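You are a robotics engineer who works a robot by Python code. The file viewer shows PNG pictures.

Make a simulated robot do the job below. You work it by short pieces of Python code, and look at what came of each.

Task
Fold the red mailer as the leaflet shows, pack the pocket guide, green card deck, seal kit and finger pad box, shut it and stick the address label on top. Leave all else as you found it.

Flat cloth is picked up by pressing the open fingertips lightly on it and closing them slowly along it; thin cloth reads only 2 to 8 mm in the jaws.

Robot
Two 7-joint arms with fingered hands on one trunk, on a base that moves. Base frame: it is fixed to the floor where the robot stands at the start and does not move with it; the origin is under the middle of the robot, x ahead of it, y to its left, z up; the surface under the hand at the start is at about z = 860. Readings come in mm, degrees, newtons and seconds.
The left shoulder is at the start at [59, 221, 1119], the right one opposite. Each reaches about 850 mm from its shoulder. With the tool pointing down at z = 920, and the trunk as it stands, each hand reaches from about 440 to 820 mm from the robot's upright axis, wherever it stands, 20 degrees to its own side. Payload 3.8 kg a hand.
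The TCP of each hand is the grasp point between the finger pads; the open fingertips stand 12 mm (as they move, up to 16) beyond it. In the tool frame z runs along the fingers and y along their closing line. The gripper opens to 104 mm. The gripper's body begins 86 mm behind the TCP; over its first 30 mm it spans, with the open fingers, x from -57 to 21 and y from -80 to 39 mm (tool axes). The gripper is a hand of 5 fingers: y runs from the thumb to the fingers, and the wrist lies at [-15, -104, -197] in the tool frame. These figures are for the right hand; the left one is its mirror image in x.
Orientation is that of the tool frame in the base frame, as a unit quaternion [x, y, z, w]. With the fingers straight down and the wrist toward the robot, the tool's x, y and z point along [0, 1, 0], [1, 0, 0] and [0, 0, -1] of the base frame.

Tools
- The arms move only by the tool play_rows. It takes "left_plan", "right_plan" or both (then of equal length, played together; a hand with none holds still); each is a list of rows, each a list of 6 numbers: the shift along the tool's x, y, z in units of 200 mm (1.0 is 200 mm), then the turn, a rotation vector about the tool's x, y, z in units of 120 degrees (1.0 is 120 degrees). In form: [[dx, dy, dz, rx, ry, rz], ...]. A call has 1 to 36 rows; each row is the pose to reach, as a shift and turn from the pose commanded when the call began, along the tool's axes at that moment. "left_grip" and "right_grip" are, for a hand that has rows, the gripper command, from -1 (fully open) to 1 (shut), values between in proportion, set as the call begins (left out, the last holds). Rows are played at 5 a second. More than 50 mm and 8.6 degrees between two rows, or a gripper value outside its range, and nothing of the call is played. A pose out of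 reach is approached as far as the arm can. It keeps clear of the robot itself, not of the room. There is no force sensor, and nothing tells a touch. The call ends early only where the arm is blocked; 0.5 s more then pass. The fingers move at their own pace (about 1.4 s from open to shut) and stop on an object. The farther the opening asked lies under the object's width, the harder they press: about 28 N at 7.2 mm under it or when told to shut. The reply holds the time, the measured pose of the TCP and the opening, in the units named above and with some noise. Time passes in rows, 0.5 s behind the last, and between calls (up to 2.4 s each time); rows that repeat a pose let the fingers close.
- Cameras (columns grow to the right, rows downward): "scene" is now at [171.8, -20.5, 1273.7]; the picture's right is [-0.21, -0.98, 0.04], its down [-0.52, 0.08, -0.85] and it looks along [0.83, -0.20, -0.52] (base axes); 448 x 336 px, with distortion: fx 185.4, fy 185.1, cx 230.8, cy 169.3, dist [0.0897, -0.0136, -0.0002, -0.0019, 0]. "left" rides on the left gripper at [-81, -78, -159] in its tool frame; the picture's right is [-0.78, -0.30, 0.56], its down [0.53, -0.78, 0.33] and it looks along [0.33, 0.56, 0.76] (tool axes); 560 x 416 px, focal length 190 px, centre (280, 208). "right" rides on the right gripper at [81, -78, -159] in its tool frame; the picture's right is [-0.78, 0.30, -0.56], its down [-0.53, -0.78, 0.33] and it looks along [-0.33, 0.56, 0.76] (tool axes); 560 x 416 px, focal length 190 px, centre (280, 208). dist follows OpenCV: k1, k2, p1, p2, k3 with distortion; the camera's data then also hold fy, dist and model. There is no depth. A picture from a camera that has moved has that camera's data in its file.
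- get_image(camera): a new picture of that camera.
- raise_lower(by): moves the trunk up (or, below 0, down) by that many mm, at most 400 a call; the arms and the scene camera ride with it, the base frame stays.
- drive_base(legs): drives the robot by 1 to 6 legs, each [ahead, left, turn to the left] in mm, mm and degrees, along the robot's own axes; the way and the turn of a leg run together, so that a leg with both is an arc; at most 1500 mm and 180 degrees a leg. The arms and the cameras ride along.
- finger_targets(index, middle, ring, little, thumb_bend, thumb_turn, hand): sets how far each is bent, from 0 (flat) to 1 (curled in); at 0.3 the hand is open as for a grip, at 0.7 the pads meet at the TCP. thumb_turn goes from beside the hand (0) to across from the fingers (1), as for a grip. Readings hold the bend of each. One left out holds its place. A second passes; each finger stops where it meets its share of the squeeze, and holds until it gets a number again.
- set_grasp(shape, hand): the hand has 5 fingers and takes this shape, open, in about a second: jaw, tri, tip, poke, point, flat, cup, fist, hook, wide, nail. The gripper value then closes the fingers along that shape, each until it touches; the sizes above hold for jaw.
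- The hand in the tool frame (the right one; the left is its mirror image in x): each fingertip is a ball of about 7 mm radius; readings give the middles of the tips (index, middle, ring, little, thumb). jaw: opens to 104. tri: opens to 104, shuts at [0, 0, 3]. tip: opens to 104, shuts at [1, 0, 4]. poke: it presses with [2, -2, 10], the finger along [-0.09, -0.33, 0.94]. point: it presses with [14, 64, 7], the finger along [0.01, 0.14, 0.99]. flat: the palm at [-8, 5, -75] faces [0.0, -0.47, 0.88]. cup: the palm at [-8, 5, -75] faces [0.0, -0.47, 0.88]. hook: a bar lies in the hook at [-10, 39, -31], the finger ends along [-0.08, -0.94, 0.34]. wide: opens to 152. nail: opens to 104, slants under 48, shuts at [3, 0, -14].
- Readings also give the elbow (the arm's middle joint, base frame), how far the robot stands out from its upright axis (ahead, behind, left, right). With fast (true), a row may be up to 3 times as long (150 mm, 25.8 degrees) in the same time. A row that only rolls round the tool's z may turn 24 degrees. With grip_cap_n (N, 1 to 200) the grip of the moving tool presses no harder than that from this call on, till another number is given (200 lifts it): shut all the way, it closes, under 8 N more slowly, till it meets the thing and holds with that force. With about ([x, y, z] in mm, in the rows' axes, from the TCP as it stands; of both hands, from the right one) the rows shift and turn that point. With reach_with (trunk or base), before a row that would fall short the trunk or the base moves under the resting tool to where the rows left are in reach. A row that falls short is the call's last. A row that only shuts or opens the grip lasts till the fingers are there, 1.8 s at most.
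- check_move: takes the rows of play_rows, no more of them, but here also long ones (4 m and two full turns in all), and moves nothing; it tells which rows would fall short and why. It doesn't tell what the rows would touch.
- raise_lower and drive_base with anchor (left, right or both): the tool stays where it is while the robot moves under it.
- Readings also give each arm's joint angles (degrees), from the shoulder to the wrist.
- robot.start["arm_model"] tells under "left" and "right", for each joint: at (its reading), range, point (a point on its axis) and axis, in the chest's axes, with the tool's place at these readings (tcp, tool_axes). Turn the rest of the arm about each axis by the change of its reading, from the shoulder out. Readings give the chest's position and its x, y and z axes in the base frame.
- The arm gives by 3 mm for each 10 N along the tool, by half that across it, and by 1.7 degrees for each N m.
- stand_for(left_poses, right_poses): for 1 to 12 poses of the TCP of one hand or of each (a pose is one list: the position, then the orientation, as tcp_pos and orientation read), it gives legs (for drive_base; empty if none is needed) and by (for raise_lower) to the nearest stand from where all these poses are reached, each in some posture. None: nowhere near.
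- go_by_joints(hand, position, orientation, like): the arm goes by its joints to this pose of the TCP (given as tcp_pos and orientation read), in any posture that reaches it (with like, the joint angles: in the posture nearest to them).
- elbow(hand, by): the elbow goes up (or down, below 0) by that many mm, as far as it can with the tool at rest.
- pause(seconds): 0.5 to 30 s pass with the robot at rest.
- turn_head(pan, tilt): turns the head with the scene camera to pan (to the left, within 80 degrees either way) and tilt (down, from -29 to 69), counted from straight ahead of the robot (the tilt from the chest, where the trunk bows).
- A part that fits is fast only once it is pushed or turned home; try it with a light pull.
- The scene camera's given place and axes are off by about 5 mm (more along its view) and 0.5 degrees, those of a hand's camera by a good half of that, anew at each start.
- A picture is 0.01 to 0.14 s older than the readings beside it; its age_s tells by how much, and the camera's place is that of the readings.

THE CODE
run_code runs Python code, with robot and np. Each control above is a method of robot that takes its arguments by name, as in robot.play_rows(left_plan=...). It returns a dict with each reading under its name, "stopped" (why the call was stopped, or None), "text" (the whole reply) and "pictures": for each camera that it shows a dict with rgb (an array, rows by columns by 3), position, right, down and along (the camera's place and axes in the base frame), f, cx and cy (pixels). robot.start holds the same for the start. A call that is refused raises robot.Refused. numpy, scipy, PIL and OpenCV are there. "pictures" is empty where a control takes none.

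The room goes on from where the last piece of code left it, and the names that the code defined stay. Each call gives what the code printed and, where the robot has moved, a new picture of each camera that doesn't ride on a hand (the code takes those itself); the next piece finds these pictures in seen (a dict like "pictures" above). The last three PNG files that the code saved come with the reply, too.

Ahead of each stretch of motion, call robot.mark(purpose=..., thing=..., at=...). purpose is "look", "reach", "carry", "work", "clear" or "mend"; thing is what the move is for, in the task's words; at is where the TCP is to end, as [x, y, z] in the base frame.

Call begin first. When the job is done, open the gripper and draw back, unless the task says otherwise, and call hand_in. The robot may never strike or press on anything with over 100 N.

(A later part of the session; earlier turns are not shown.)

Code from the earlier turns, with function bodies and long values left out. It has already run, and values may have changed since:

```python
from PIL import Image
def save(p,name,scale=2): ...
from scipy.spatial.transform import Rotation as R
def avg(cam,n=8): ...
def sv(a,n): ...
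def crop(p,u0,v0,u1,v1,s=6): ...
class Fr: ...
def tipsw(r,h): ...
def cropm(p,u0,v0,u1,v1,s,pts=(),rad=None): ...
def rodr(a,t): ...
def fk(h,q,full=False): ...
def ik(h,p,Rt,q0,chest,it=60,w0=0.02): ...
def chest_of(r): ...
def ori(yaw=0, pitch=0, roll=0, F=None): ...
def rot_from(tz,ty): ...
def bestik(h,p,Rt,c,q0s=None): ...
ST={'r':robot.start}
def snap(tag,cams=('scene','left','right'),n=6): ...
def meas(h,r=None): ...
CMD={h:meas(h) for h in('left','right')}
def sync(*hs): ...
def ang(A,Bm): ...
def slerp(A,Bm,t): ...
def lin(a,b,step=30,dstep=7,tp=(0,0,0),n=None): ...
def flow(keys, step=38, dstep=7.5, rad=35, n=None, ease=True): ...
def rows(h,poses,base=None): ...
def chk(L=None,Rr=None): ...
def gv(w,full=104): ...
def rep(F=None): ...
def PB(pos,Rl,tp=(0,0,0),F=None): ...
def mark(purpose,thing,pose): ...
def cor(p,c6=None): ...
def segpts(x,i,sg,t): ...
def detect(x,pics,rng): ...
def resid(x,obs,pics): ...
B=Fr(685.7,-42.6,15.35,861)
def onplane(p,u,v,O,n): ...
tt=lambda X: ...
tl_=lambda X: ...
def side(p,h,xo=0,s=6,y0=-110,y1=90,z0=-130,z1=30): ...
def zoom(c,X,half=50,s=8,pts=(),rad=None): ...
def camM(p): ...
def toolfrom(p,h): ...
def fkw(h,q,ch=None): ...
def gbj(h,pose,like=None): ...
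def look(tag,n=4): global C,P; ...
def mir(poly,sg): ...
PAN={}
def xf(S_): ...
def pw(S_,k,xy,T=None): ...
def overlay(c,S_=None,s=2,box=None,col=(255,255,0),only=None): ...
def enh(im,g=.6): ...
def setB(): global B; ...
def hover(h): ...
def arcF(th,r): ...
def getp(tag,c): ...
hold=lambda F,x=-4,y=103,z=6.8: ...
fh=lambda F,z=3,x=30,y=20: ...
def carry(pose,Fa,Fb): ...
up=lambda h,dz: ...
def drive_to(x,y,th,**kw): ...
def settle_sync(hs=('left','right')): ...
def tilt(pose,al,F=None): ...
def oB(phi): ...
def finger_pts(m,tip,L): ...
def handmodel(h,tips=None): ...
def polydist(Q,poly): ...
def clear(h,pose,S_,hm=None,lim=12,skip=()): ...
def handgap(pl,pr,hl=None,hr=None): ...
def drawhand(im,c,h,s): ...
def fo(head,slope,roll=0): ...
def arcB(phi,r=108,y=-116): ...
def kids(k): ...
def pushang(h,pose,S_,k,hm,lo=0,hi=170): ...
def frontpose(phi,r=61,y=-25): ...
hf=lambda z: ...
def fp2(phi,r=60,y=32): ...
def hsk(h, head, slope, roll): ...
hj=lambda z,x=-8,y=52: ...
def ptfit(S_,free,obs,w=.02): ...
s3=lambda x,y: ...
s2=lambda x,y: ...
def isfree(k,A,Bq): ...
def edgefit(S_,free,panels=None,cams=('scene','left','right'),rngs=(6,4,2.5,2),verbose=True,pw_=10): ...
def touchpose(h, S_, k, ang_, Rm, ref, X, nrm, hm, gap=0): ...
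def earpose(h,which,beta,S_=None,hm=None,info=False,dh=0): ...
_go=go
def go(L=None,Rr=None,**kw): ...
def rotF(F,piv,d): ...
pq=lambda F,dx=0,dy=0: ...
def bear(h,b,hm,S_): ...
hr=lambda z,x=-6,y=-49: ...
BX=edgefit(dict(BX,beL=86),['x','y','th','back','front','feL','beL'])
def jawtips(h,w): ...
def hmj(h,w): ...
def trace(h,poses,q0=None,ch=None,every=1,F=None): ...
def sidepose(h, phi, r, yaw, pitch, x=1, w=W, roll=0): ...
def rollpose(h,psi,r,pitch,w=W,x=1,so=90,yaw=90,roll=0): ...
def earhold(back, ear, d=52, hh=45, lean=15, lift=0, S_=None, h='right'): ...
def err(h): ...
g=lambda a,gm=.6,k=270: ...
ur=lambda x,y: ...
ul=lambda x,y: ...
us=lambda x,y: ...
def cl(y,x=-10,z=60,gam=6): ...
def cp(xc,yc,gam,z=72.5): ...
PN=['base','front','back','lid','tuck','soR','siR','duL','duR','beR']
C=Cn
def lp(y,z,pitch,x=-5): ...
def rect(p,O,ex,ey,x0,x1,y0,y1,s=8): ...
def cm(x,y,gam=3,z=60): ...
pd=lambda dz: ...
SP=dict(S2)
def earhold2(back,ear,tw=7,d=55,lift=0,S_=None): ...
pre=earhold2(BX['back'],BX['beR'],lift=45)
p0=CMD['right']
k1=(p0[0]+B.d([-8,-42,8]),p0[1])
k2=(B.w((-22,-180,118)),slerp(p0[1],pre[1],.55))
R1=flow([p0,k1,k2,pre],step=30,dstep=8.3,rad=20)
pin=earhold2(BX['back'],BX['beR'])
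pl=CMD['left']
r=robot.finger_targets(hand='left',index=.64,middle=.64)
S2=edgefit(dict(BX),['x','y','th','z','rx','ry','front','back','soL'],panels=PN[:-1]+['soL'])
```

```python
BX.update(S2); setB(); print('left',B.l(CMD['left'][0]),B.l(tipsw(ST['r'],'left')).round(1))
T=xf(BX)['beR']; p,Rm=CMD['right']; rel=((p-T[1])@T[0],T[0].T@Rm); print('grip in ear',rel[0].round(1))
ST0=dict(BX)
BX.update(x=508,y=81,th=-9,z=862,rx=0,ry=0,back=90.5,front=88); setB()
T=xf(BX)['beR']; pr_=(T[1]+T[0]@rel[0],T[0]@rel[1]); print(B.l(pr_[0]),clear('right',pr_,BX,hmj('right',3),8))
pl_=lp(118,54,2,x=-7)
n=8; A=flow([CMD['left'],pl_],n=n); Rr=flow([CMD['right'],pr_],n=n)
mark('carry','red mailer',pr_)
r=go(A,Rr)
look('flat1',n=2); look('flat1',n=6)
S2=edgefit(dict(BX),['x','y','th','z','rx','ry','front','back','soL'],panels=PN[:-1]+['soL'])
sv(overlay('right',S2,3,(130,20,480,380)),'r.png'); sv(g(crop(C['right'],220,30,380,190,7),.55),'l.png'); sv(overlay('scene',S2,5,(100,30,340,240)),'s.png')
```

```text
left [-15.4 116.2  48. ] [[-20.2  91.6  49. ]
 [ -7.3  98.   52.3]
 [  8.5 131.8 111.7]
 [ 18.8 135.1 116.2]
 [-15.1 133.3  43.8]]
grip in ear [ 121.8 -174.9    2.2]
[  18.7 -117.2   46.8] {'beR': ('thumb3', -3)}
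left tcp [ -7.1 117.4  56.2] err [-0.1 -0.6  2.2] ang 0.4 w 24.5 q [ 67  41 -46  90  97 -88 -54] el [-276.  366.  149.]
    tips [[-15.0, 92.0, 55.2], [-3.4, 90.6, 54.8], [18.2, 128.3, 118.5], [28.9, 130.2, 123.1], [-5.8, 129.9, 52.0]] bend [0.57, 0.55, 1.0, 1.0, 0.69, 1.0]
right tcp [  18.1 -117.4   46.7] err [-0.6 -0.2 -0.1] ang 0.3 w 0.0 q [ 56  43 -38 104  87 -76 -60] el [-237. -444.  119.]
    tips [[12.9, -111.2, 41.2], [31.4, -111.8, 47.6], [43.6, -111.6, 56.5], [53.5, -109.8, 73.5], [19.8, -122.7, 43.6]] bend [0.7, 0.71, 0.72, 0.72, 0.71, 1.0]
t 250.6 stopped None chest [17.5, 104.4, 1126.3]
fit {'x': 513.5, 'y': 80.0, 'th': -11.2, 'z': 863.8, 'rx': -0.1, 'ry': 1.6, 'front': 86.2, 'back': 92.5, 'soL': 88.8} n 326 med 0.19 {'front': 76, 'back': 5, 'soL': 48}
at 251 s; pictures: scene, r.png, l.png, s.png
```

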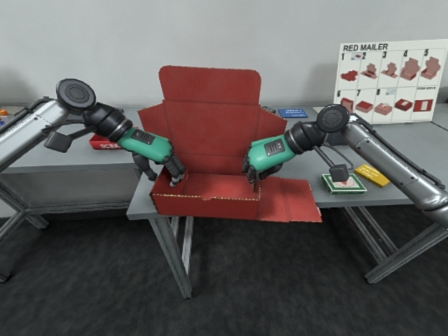

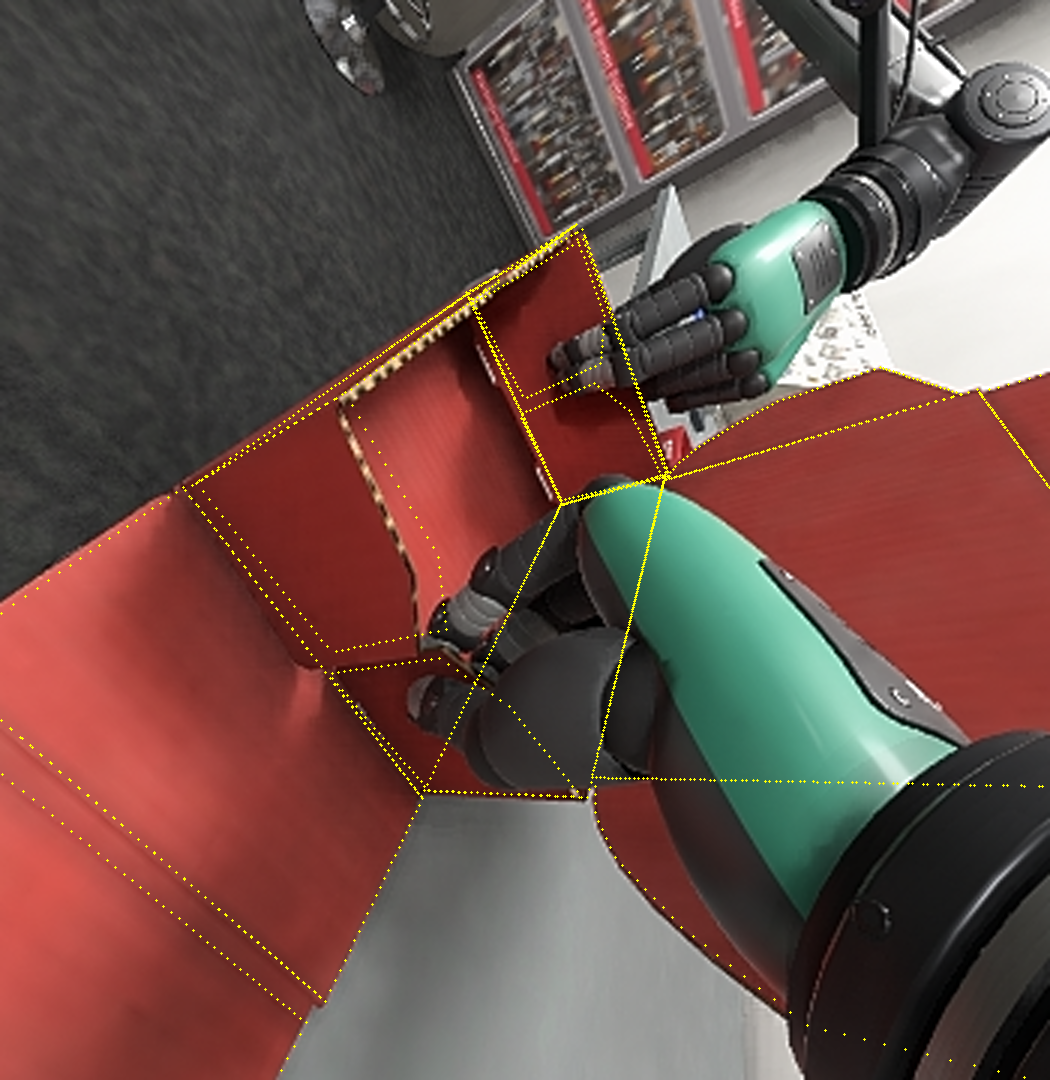

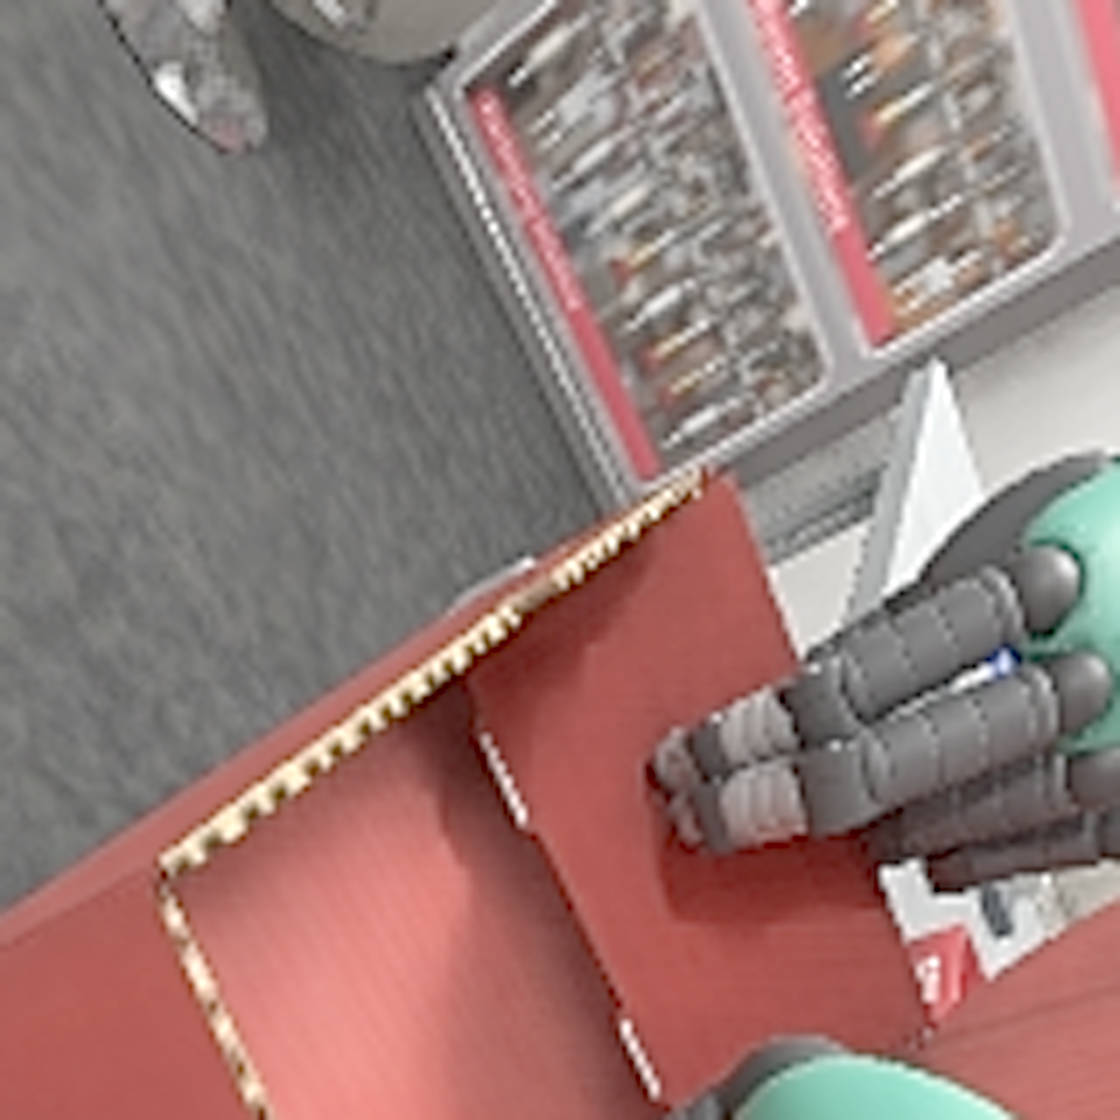

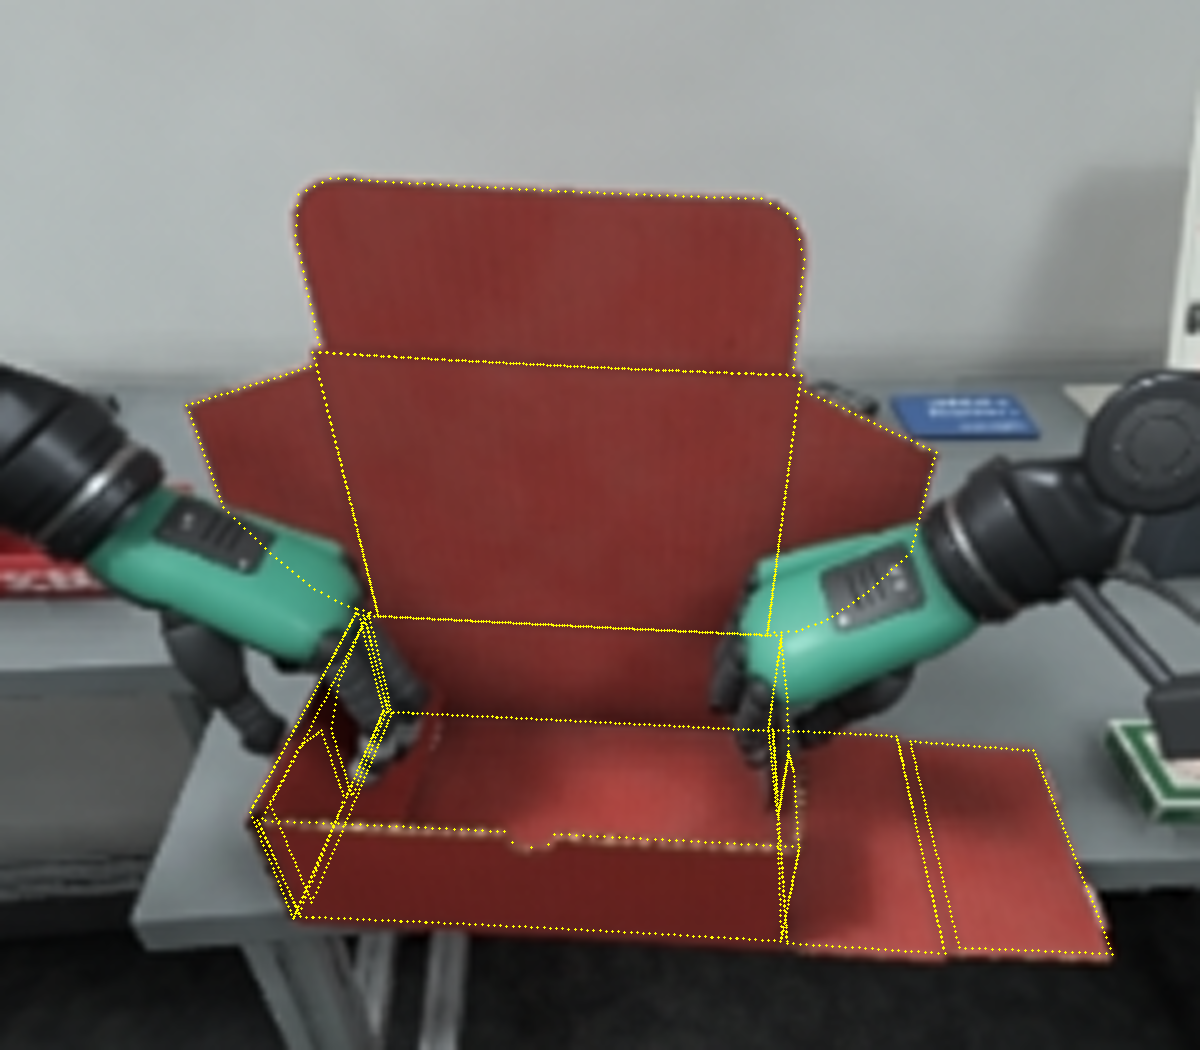

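```python
import inspect
print(BX); print(S2)
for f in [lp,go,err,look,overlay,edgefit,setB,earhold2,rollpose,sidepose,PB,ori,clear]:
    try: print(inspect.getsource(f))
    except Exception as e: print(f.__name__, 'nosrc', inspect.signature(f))
rep()
look('r126',3)
```

```text
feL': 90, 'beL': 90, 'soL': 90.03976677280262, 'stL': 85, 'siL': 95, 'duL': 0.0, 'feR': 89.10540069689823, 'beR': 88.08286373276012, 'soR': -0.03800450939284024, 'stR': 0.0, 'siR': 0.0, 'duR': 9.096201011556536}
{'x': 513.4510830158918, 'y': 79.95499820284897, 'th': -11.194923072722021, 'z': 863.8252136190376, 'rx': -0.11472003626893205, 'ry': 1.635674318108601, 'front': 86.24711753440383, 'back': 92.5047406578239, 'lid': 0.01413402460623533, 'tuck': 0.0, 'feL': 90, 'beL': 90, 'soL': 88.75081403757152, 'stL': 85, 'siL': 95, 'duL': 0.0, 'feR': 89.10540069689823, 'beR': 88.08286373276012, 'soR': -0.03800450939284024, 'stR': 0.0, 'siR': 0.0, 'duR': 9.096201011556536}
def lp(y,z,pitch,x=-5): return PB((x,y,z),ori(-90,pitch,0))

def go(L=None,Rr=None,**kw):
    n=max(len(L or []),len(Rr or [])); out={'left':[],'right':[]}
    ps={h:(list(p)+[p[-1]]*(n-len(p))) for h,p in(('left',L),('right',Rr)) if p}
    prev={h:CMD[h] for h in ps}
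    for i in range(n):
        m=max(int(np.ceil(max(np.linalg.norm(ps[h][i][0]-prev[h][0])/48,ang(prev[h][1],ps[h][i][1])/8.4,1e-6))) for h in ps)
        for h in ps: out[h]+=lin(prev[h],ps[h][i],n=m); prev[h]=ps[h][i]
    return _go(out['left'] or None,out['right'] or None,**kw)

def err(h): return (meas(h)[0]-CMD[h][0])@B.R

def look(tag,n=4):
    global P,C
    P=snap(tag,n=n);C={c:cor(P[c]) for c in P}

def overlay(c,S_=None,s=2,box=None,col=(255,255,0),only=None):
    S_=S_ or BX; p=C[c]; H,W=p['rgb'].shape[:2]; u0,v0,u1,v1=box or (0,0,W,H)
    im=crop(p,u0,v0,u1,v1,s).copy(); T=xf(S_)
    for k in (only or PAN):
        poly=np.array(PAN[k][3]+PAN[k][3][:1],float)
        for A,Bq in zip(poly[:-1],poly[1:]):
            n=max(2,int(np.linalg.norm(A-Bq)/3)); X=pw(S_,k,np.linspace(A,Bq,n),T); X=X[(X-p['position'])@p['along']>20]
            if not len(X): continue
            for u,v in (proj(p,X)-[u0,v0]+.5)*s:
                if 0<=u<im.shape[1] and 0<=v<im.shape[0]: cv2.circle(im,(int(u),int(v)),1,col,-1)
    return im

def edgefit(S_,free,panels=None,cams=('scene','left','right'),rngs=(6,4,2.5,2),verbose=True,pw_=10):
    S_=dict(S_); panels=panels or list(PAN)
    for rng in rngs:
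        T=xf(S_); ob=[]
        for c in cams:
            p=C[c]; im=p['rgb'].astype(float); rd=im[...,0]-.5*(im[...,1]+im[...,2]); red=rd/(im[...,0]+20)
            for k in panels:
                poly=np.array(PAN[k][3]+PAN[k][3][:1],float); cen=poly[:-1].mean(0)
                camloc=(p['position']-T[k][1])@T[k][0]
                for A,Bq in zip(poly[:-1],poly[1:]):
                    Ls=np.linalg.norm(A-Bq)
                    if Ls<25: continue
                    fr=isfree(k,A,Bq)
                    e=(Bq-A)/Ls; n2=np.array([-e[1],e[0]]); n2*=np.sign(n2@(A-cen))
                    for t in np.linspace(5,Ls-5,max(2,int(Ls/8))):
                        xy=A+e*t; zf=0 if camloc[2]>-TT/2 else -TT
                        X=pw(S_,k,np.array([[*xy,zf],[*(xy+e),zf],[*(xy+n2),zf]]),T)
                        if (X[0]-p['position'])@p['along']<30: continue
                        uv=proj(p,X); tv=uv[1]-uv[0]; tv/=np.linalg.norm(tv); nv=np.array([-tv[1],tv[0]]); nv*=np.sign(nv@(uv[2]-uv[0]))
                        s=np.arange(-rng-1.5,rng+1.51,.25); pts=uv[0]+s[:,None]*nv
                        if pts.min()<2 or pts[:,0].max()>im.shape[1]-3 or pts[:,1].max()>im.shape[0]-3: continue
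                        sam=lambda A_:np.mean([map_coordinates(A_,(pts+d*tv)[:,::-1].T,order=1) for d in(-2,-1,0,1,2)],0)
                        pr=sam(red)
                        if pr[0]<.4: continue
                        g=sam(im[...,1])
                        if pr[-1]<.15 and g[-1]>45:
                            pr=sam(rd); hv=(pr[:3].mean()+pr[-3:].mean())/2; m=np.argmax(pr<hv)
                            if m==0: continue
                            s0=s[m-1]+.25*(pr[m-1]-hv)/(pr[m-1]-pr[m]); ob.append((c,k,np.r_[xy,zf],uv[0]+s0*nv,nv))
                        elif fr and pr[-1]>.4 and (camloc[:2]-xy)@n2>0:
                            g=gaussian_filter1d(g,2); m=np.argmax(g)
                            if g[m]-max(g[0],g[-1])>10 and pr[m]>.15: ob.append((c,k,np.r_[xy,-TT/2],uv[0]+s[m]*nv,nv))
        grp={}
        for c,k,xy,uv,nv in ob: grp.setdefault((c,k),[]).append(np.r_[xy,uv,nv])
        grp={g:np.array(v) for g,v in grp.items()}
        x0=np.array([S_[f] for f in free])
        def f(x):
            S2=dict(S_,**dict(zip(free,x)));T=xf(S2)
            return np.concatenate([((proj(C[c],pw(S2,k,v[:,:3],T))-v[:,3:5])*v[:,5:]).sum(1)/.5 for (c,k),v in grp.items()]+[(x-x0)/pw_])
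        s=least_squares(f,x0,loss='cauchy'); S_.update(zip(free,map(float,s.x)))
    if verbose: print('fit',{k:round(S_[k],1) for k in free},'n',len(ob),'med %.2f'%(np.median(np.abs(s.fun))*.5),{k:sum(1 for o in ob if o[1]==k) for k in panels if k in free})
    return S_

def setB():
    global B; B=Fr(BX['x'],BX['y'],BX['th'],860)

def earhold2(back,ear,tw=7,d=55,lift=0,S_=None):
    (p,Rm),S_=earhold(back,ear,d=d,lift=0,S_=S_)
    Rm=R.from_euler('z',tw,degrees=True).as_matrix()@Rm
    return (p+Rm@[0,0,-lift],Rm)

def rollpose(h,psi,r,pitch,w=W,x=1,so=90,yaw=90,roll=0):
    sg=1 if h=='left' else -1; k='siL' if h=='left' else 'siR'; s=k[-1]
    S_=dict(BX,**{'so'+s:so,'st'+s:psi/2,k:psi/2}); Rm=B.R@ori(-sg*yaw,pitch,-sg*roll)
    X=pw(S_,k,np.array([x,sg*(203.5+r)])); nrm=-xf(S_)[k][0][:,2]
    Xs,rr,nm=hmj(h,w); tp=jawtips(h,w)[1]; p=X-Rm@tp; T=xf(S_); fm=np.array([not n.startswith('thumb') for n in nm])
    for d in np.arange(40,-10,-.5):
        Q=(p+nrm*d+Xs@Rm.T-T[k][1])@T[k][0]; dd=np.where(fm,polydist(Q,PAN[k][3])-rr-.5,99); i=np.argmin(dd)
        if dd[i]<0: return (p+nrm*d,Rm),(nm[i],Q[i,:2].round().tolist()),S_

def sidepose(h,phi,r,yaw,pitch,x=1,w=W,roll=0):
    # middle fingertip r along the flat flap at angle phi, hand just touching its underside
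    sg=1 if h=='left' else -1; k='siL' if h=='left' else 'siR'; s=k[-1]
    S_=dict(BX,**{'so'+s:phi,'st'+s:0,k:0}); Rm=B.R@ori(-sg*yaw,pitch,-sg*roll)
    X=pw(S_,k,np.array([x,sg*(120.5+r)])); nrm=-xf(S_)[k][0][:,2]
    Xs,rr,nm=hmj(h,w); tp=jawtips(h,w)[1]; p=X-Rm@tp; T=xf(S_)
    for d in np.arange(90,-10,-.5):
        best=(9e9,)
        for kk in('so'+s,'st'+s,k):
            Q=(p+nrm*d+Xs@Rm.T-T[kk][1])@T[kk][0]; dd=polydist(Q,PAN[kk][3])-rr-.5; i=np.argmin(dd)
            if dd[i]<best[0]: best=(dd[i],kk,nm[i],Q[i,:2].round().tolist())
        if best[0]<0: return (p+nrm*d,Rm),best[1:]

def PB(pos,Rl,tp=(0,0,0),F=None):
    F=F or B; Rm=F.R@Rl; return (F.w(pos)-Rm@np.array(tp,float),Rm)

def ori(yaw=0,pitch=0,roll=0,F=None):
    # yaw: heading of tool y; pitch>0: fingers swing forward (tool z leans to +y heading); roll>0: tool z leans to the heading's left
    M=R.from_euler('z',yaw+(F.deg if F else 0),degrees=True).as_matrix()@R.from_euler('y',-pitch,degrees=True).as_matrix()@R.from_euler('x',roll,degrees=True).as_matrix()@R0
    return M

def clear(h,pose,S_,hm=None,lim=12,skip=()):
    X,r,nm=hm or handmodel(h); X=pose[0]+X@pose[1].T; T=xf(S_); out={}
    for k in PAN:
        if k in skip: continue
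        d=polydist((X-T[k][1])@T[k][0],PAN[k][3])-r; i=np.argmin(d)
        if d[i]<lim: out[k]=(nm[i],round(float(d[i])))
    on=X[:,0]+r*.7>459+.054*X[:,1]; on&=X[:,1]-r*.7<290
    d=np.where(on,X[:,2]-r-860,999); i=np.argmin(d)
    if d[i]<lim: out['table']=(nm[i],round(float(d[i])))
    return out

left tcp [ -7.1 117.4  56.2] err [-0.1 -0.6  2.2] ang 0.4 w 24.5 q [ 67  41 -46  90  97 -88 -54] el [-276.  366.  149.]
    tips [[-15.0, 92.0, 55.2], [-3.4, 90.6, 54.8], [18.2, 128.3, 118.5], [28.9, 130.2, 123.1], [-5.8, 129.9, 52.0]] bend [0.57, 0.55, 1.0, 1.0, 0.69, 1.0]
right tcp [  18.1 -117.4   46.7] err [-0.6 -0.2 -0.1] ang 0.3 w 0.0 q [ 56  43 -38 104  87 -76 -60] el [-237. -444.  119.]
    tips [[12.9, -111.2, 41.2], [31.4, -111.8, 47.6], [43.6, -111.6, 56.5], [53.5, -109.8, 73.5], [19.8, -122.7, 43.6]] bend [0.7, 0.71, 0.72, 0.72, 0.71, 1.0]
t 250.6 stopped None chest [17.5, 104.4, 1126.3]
at 251 s; pictures: none, as the robot has not moved
```

```python
BX.update(S2); setB()
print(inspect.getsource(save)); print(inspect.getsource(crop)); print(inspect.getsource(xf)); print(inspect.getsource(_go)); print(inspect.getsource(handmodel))
print({k:(v[0],v[1],v[2]) for k,v in PAN.items()})
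save('a.png',crop(C['scene'],100,100,448,336,3))
save('b.png',crop(C['right'],0,0,560,416,2))
save('c.png',crop(C['left'],0,0,560,416,2))
```

```text
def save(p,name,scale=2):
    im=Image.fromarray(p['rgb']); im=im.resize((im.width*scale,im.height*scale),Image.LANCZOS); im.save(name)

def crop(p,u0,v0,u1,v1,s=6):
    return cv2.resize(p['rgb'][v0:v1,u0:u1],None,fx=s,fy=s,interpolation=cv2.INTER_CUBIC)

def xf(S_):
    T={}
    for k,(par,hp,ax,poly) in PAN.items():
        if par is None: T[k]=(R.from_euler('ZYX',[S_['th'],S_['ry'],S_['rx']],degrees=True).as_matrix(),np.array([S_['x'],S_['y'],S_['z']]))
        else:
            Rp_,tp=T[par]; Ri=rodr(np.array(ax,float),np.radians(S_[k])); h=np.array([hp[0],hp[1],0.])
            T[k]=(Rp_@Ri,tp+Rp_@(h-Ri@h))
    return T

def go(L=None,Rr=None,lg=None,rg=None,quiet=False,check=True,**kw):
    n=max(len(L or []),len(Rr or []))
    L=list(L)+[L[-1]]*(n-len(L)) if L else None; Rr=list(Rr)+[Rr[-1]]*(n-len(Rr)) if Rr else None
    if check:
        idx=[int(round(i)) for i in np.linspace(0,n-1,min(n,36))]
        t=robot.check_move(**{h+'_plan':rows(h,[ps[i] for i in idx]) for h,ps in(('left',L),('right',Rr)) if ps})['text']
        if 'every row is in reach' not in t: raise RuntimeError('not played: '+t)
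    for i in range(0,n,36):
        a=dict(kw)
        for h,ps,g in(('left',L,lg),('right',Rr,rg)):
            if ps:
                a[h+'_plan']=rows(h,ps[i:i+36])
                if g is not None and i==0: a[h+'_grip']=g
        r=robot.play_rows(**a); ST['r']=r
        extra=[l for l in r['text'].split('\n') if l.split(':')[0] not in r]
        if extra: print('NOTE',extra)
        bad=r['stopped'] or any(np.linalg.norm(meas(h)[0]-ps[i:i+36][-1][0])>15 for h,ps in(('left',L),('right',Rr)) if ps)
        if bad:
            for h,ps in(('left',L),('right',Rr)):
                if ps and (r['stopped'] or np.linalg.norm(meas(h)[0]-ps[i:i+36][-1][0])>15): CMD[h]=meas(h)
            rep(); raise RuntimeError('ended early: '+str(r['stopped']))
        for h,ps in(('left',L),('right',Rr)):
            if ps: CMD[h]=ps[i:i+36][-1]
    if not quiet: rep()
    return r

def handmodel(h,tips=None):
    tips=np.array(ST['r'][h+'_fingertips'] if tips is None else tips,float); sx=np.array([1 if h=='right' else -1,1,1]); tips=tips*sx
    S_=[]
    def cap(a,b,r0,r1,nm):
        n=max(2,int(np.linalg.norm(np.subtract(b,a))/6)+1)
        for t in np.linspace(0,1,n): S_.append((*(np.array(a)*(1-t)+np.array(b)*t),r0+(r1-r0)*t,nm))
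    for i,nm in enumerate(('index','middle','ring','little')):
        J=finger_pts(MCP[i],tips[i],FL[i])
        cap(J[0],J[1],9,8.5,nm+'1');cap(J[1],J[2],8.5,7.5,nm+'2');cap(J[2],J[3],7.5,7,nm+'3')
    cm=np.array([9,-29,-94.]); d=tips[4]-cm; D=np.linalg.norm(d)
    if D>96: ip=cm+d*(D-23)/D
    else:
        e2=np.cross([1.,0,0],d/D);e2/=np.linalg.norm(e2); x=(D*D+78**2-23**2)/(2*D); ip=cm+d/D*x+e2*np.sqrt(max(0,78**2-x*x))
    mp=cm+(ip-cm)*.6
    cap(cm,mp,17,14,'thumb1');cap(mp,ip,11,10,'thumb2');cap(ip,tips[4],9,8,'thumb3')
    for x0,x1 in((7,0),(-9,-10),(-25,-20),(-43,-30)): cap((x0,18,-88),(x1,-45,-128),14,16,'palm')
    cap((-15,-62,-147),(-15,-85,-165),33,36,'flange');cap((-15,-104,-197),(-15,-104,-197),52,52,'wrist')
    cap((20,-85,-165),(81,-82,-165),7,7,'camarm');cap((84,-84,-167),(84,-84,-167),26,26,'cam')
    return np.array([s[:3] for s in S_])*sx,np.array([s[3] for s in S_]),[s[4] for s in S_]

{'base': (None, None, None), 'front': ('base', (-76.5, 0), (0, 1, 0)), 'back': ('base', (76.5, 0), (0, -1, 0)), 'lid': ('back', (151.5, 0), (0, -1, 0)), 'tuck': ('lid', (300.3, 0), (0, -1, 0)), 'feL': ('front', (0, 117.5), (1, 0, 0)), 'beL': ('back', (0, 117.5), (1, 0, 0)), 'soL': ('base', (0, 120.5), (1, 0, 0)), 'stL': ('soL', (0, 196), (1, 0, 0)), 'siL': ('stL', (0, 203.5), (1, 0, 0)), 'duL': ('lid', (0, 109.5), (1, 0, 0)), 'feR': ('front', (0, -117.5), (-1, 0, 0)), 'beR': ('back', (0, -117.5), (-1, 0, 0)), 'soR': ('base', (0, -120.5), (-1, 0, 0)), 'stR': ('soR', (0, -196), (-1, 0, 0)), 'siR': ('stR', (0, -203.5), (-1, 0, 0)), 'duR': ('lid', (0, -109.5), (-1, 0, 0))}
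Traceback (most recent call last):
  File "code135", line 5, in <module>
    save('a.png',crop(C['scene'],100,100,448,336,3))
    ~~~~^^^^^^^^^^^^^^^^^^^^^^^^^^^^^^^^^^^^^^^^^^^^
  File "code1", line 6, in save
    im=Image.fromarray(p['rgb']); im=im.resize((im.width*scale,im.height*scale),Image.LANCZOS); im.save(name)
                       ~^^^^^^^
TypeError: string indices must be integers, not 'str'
at 251 s; pictures: none, as the robot has not moved
```

```python
def ims(name,im): Image.fromarray(im).save(name)
ims('a.png',crop(C['scene'],100,100,448,336,3))
ims('b.png',crop(C['right'],0,0,560,416,2))
ims('c.png',crop(C['left'],0,0,560,416,2))
```

```text
at 251 s; pictures: a.png, b.png, c.png
```

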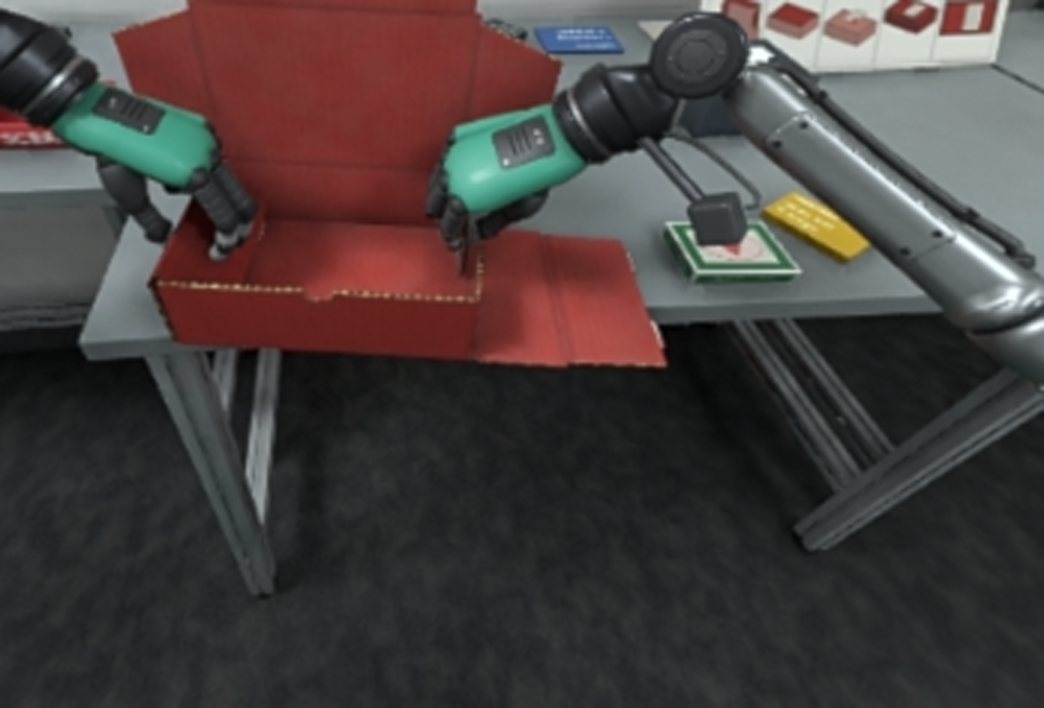

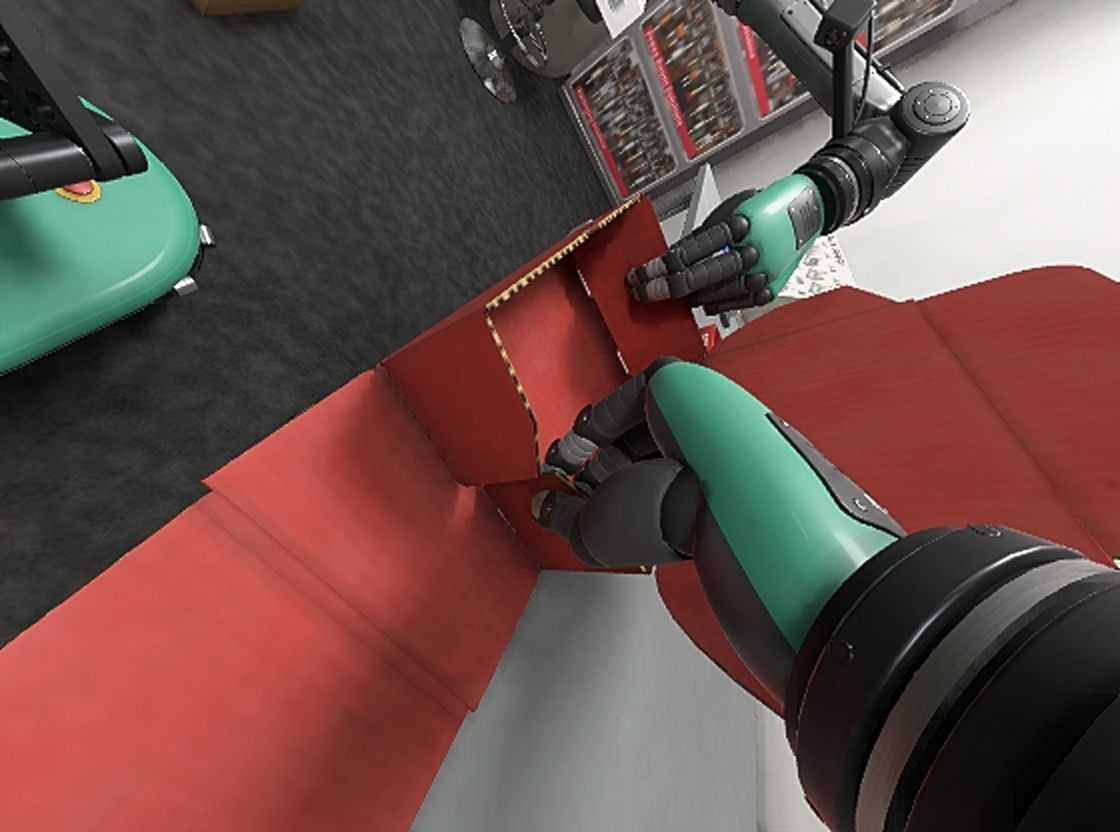

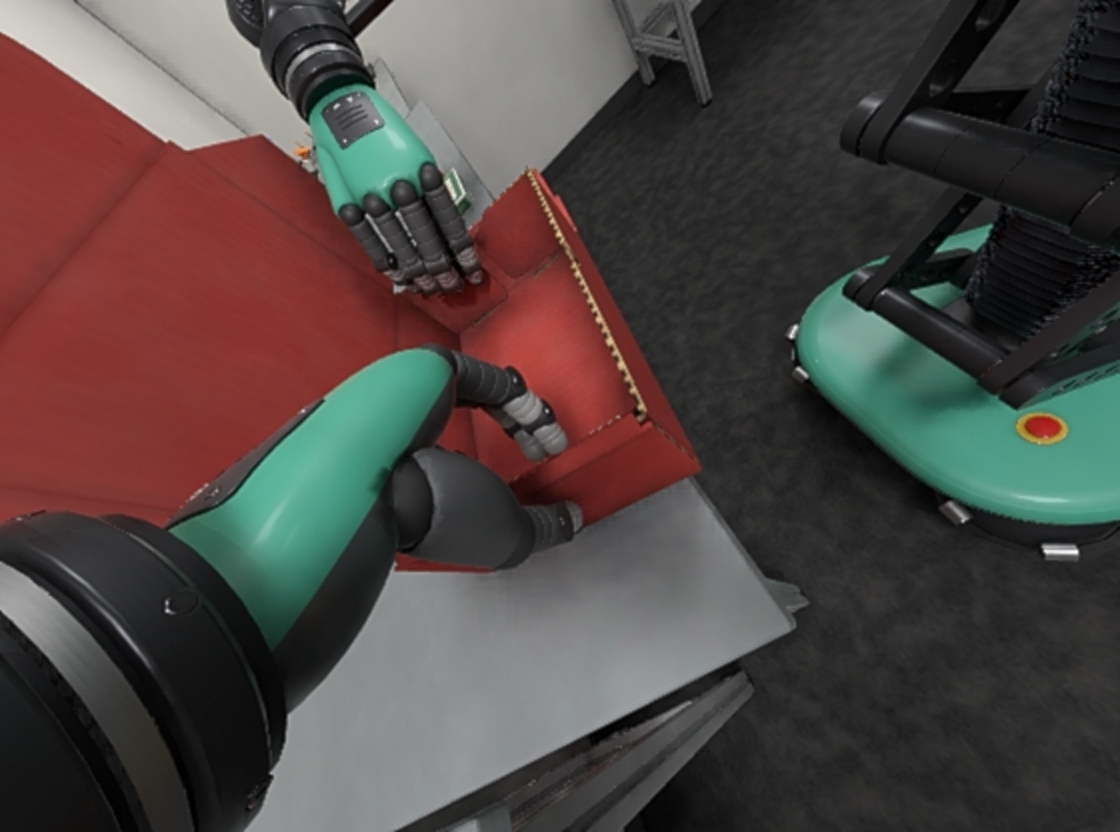

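```python
look('r127',6)
S3=edgefit(dict(BX,stL=75,siL=80),['x','y','th','z','ry','rx','front','back','soL','stL','siL'])
sv(np.hstack([crop(C['right'],270,85,380,200,6),overlay('right',S3,6,(270,85,380,200),only=['siL','stL','front','base'])]),'a.png')
sv(np.hstack([crop(C['scene'],140,150,215,225,9),overlay('scene',S3,9,(140,150,215,225),only=['siL','stL','soL','front','base'])]),'b.png')
sv(np.hstack([crop(C['left'],230,170,360,290,5),overlay('left',S3,5,(230,170,360,290),only=['siL','stL','soL','front'])]),'c.png')
rep()
```

```text
fit {'x': 512.3, 'y': 80.3, 'th': -11.4, 'z': 864.0, 'ry': 1.4, 'rx': -0.4, 'front': 87.2, 'back': 92.1, 'soL': 88.7, 'stL': 72.6, 'siL': 100.8} n 437 med 0.41 {'front': 78, 'back': 4, 'soL': 47, 'stL': 18, 'siL': 21}
left tcp [-17.1 117.1  56.2] err [-0.  -0.6  2.2] ang 0.4 w 24.5 q [ 67  41 -46  90  97 -88 -54] el [-295.  355.  149.]
    tips [[-24.1, 91.3, 55.2], [-12.4, 90.4, 54.8], [7.7, 128.9, 118.5], [18.3, 131.2, 123.1], [-16.3, 129.6, 52.0]] bend [0.57, 0.55, 1.0, 1.0, 0.69, 1.0]
right tcp [  17.  -116.7   46.7] err [-0.6 -0.2 -0.1] ang 0.3 w 0.0 q [ 56  43 -38 104  87 -76 -60] el [-225. -453.  119.]
    tips [[11.6, -110.6, 41.2], [30.1, -110.5, 47.6], [42.3, -109.9, 56.5], [52.1, -107.7, 73.5], [18.9, -121.9, 43.6]] bend [0.7, 0.71, 0.72, 0.72, 0.71, 1.0]
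t 250.6 stopped None chest [17.5, 104.4, 1126.3]
at 251 s; pictures: a.png, b.png, c.png
```

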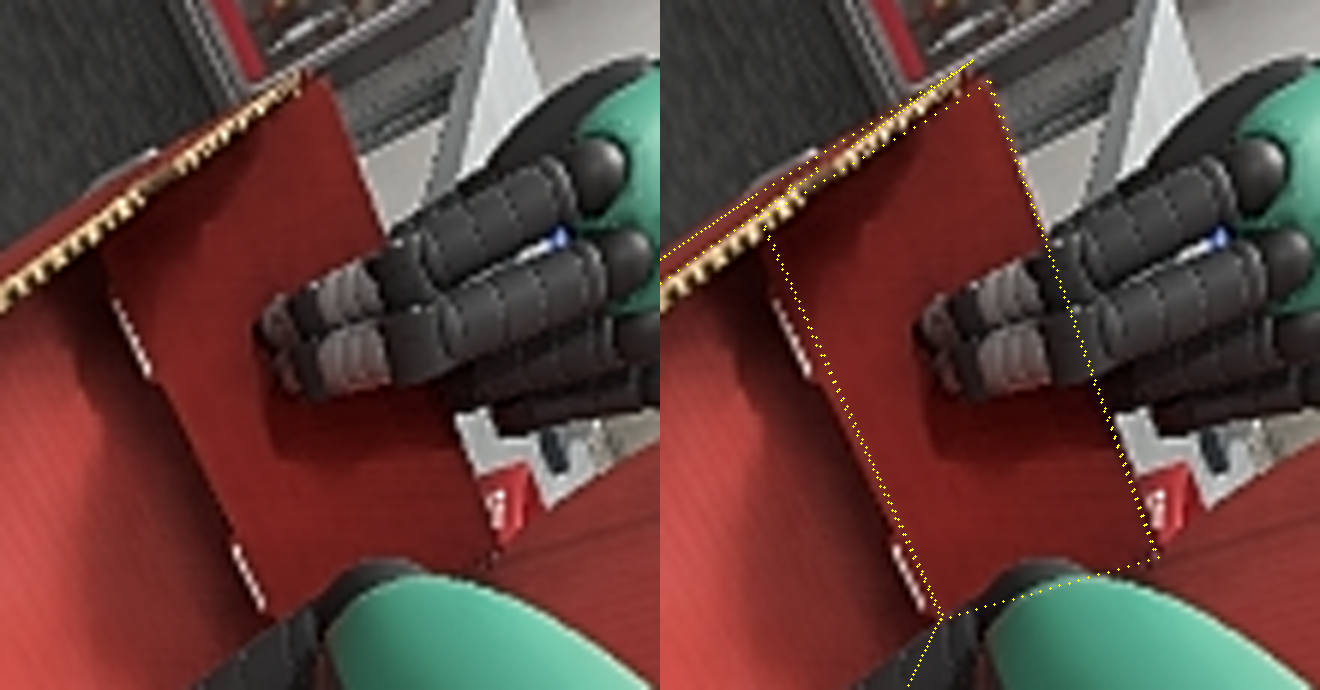

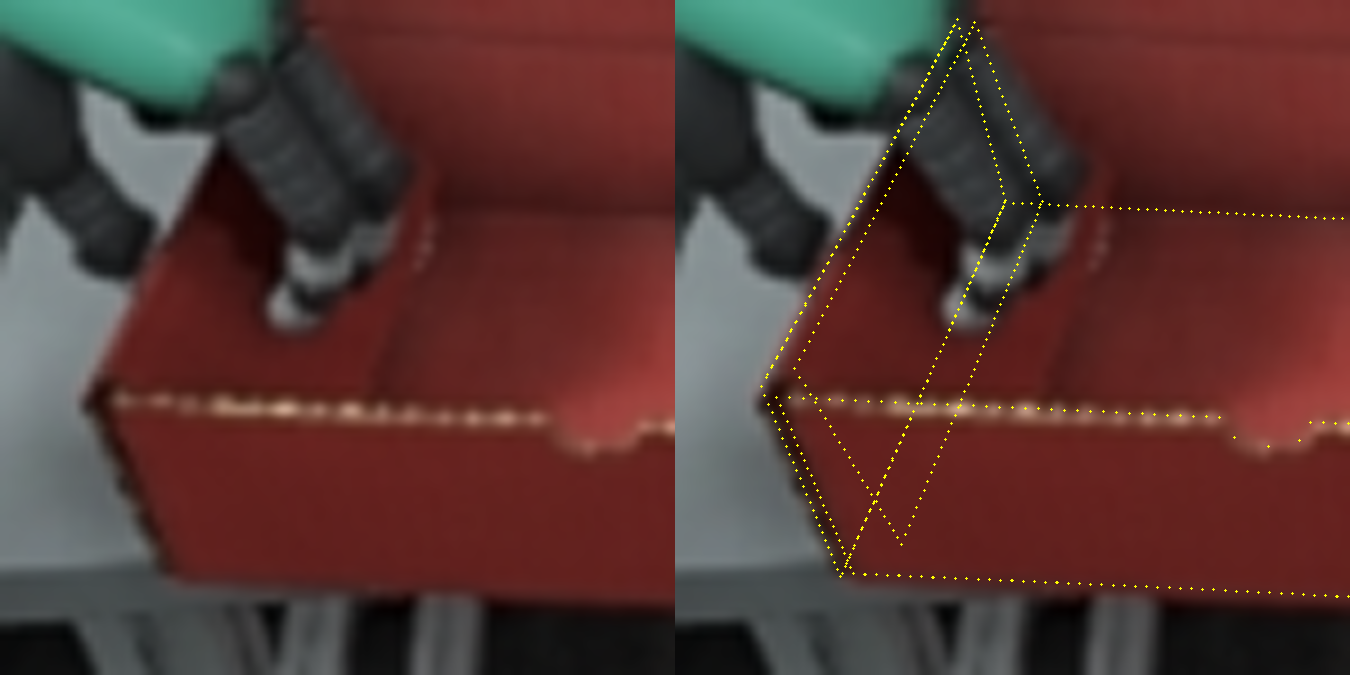

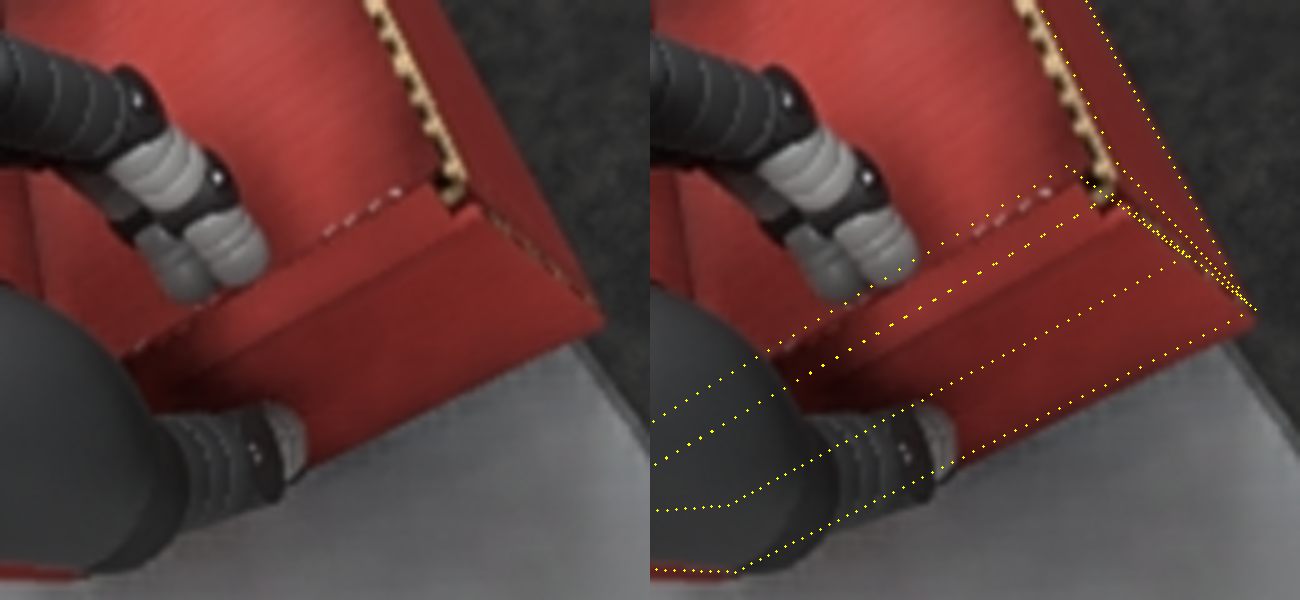

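```python
p0,R0_=CMD['left']; print(B.l(p0))
tgt=(p0+np.array([0,0,-11.]),R0_)
mark('work','red mailer: left side wall strip',tgt)
go(lin(CMD['left'],tgt,n=4))
look('r128',4)
sv(crop(C['right'],270,85,380,200,7),'a.png'); sv(crop(C['scene'],140,150,215,225,9),'b.png'); sv(crop(C['left'],230,170,360,290,6),'c.png')
```

```text
[-17.1 117.6  54. ]
left tcp [-17.2 117.6  48.4] err [-0.2  0.   5.4] ang 0.4 w 24.6 q [ 66  41 -46  90  97 -87 -55] el [-295.  354.  150.]
    tips [[-24.2, 91.9, 47.4], [-12.6, 91.0, 47.1], [7.2, 130.4, 111.4], [17.9, 131.9, 115.4], [-16.6, 131.3, 45.6]] bend [0.58, 0.55, 1.0, 1.0, 0.65, 1.0]
right tcp [  16.7 -116.8   46.8] err [-1.  -0.4  0. ] ang 0.2 w 0.0 q [ 55  43 -38 104  87 -76 -60] el [-227. -449.  123.]
    tips [[11.3, -110.8, 41.3], [29.0, -110.5, 47.8], [40.8, -110.6, 55.7], [51.8, -107.9, 73.5], [18.5, -122.1, 43.7]] bend [0.7, 0.71, 0.72, 0.72, 0.71, 1.0]
t 252.0 stopped None chest [17.0, 104.2, 1126.4]
at 252 s; pictures: scene, a.png, b.png, c.png
```

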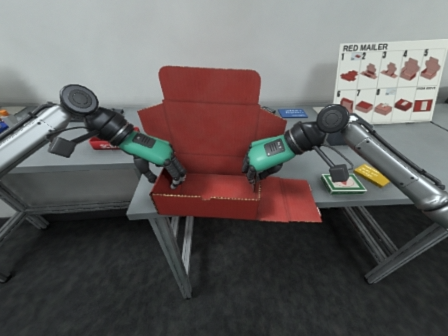

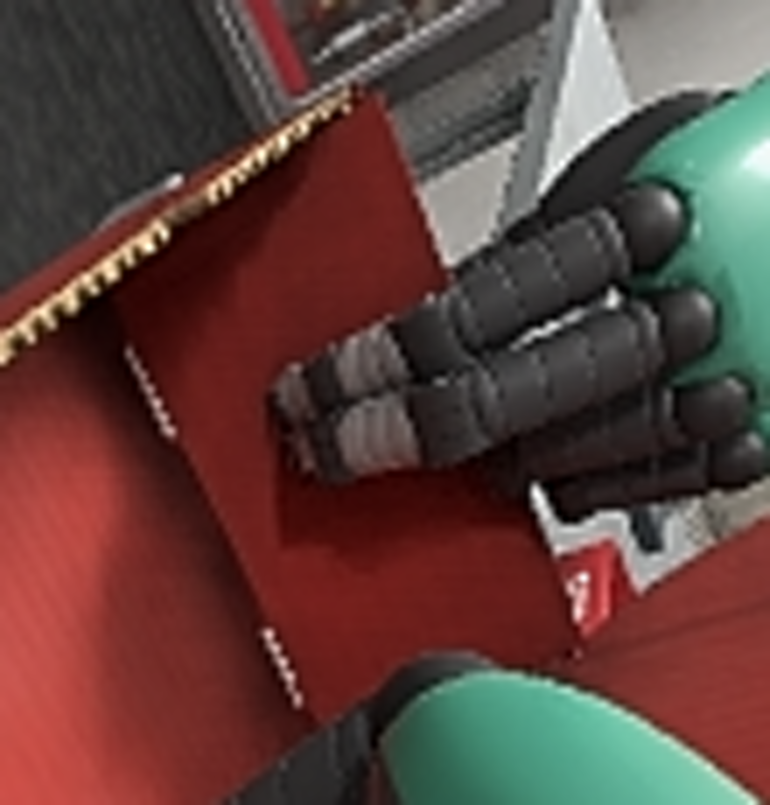

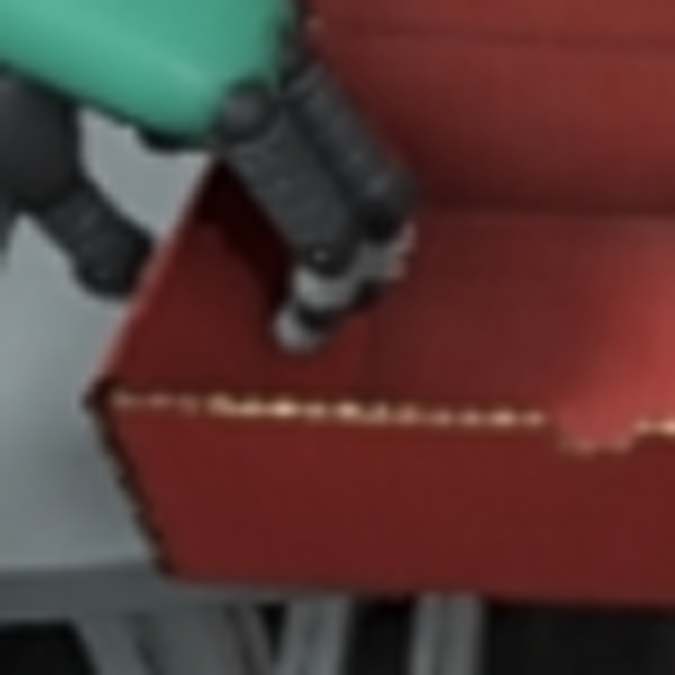

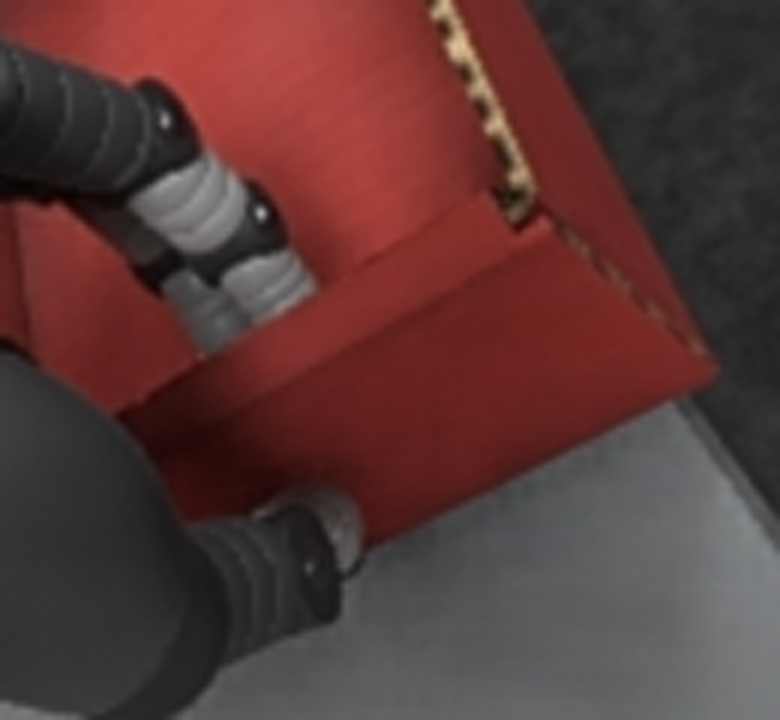

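```python
p0,R0_=CMD['left']
tgt=(p0+np.array([0,0,-5.]),R0_)
mark('work','red mailer: left side wall strip',tgt)
go(lin(CMD['left'],tgt,n=2))
look('r129',6)
S3=edgefit(dict(BX,stL=88,siL=72),['x','y','th','z','ry','rx','front','back','soL','stL','siL'],rngs=(3,2.5,2))
sv(np.hstack([crop(C['right'],270,85,380,200,6),overlay('right',S3,6,(270,85,380,200),only=['siL','stL','front','base'])]),'a.png')
sv(np.hstack([crop(C['scene'],140,150,215,225,9),overlay('scene',S3,9,(140,150,215,225),only=['siL','stL','soL','front','base'])]),'b.png')
sv(np.hstack([crop(C['left'],230,170,360,290,5),overlay('left',S3,5,(230,170,360,290),only=['siL','stL','soL','front'])]),'c.png')
```

```text
left tcp [-16.5 116.2  46.5] err [ 0.5 -1.4  8.5] ang 1.0 w 23.7 q [ 66  41 -46  91  97 -86 -56] el [-300.  355.  145.]
    tips [[-23.6, 90.5, 45.4], [-11.9, 89.6, 45.3], [6.0, 128.4, 110.4], [17.8, 130.6, 113.9], [-15.8, 128.9, 43.4]] bend [0.58, 0.55, 1.0, 1.0, 0.67, 1.0]
right tcp [  14.8 -116.    48.3] err [-2.9  0.5  1.5] ang 0.2 w 0.0 q [ 55  43 -38 104  86 -76 -60] el [-227. -449.  123.]
    tips [[9.4, -109.9, 42.8], [27.1, -109.7, 49.4], [38.9, -109.7, 57.2], [49.9, -107.1, 75.1], [16.6, -121.2, 45.2]] bend [0.7, 0.71, 0.72, 0.72, 0.71, 1.0]
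t 252.9 stopped None chest [15.3, 105.9, 1126.1]
fit {'x': 511.7, 'y': 81.7, 'th': -11.0, 'z': 863.6, 'ry': 1.5, 'rx': 0.2, 'front': 87.8, 'back': 92.0, 'soL': 89.1, 'stL': 220.3, 'siL': 40.5} n 380 med 0.40 {'front': 71, 'back': 6, 'soL': 45, 'stL': 12, 'siL': 5}
at 253 s; pictures: scene, a.png, b.png, c.png
```

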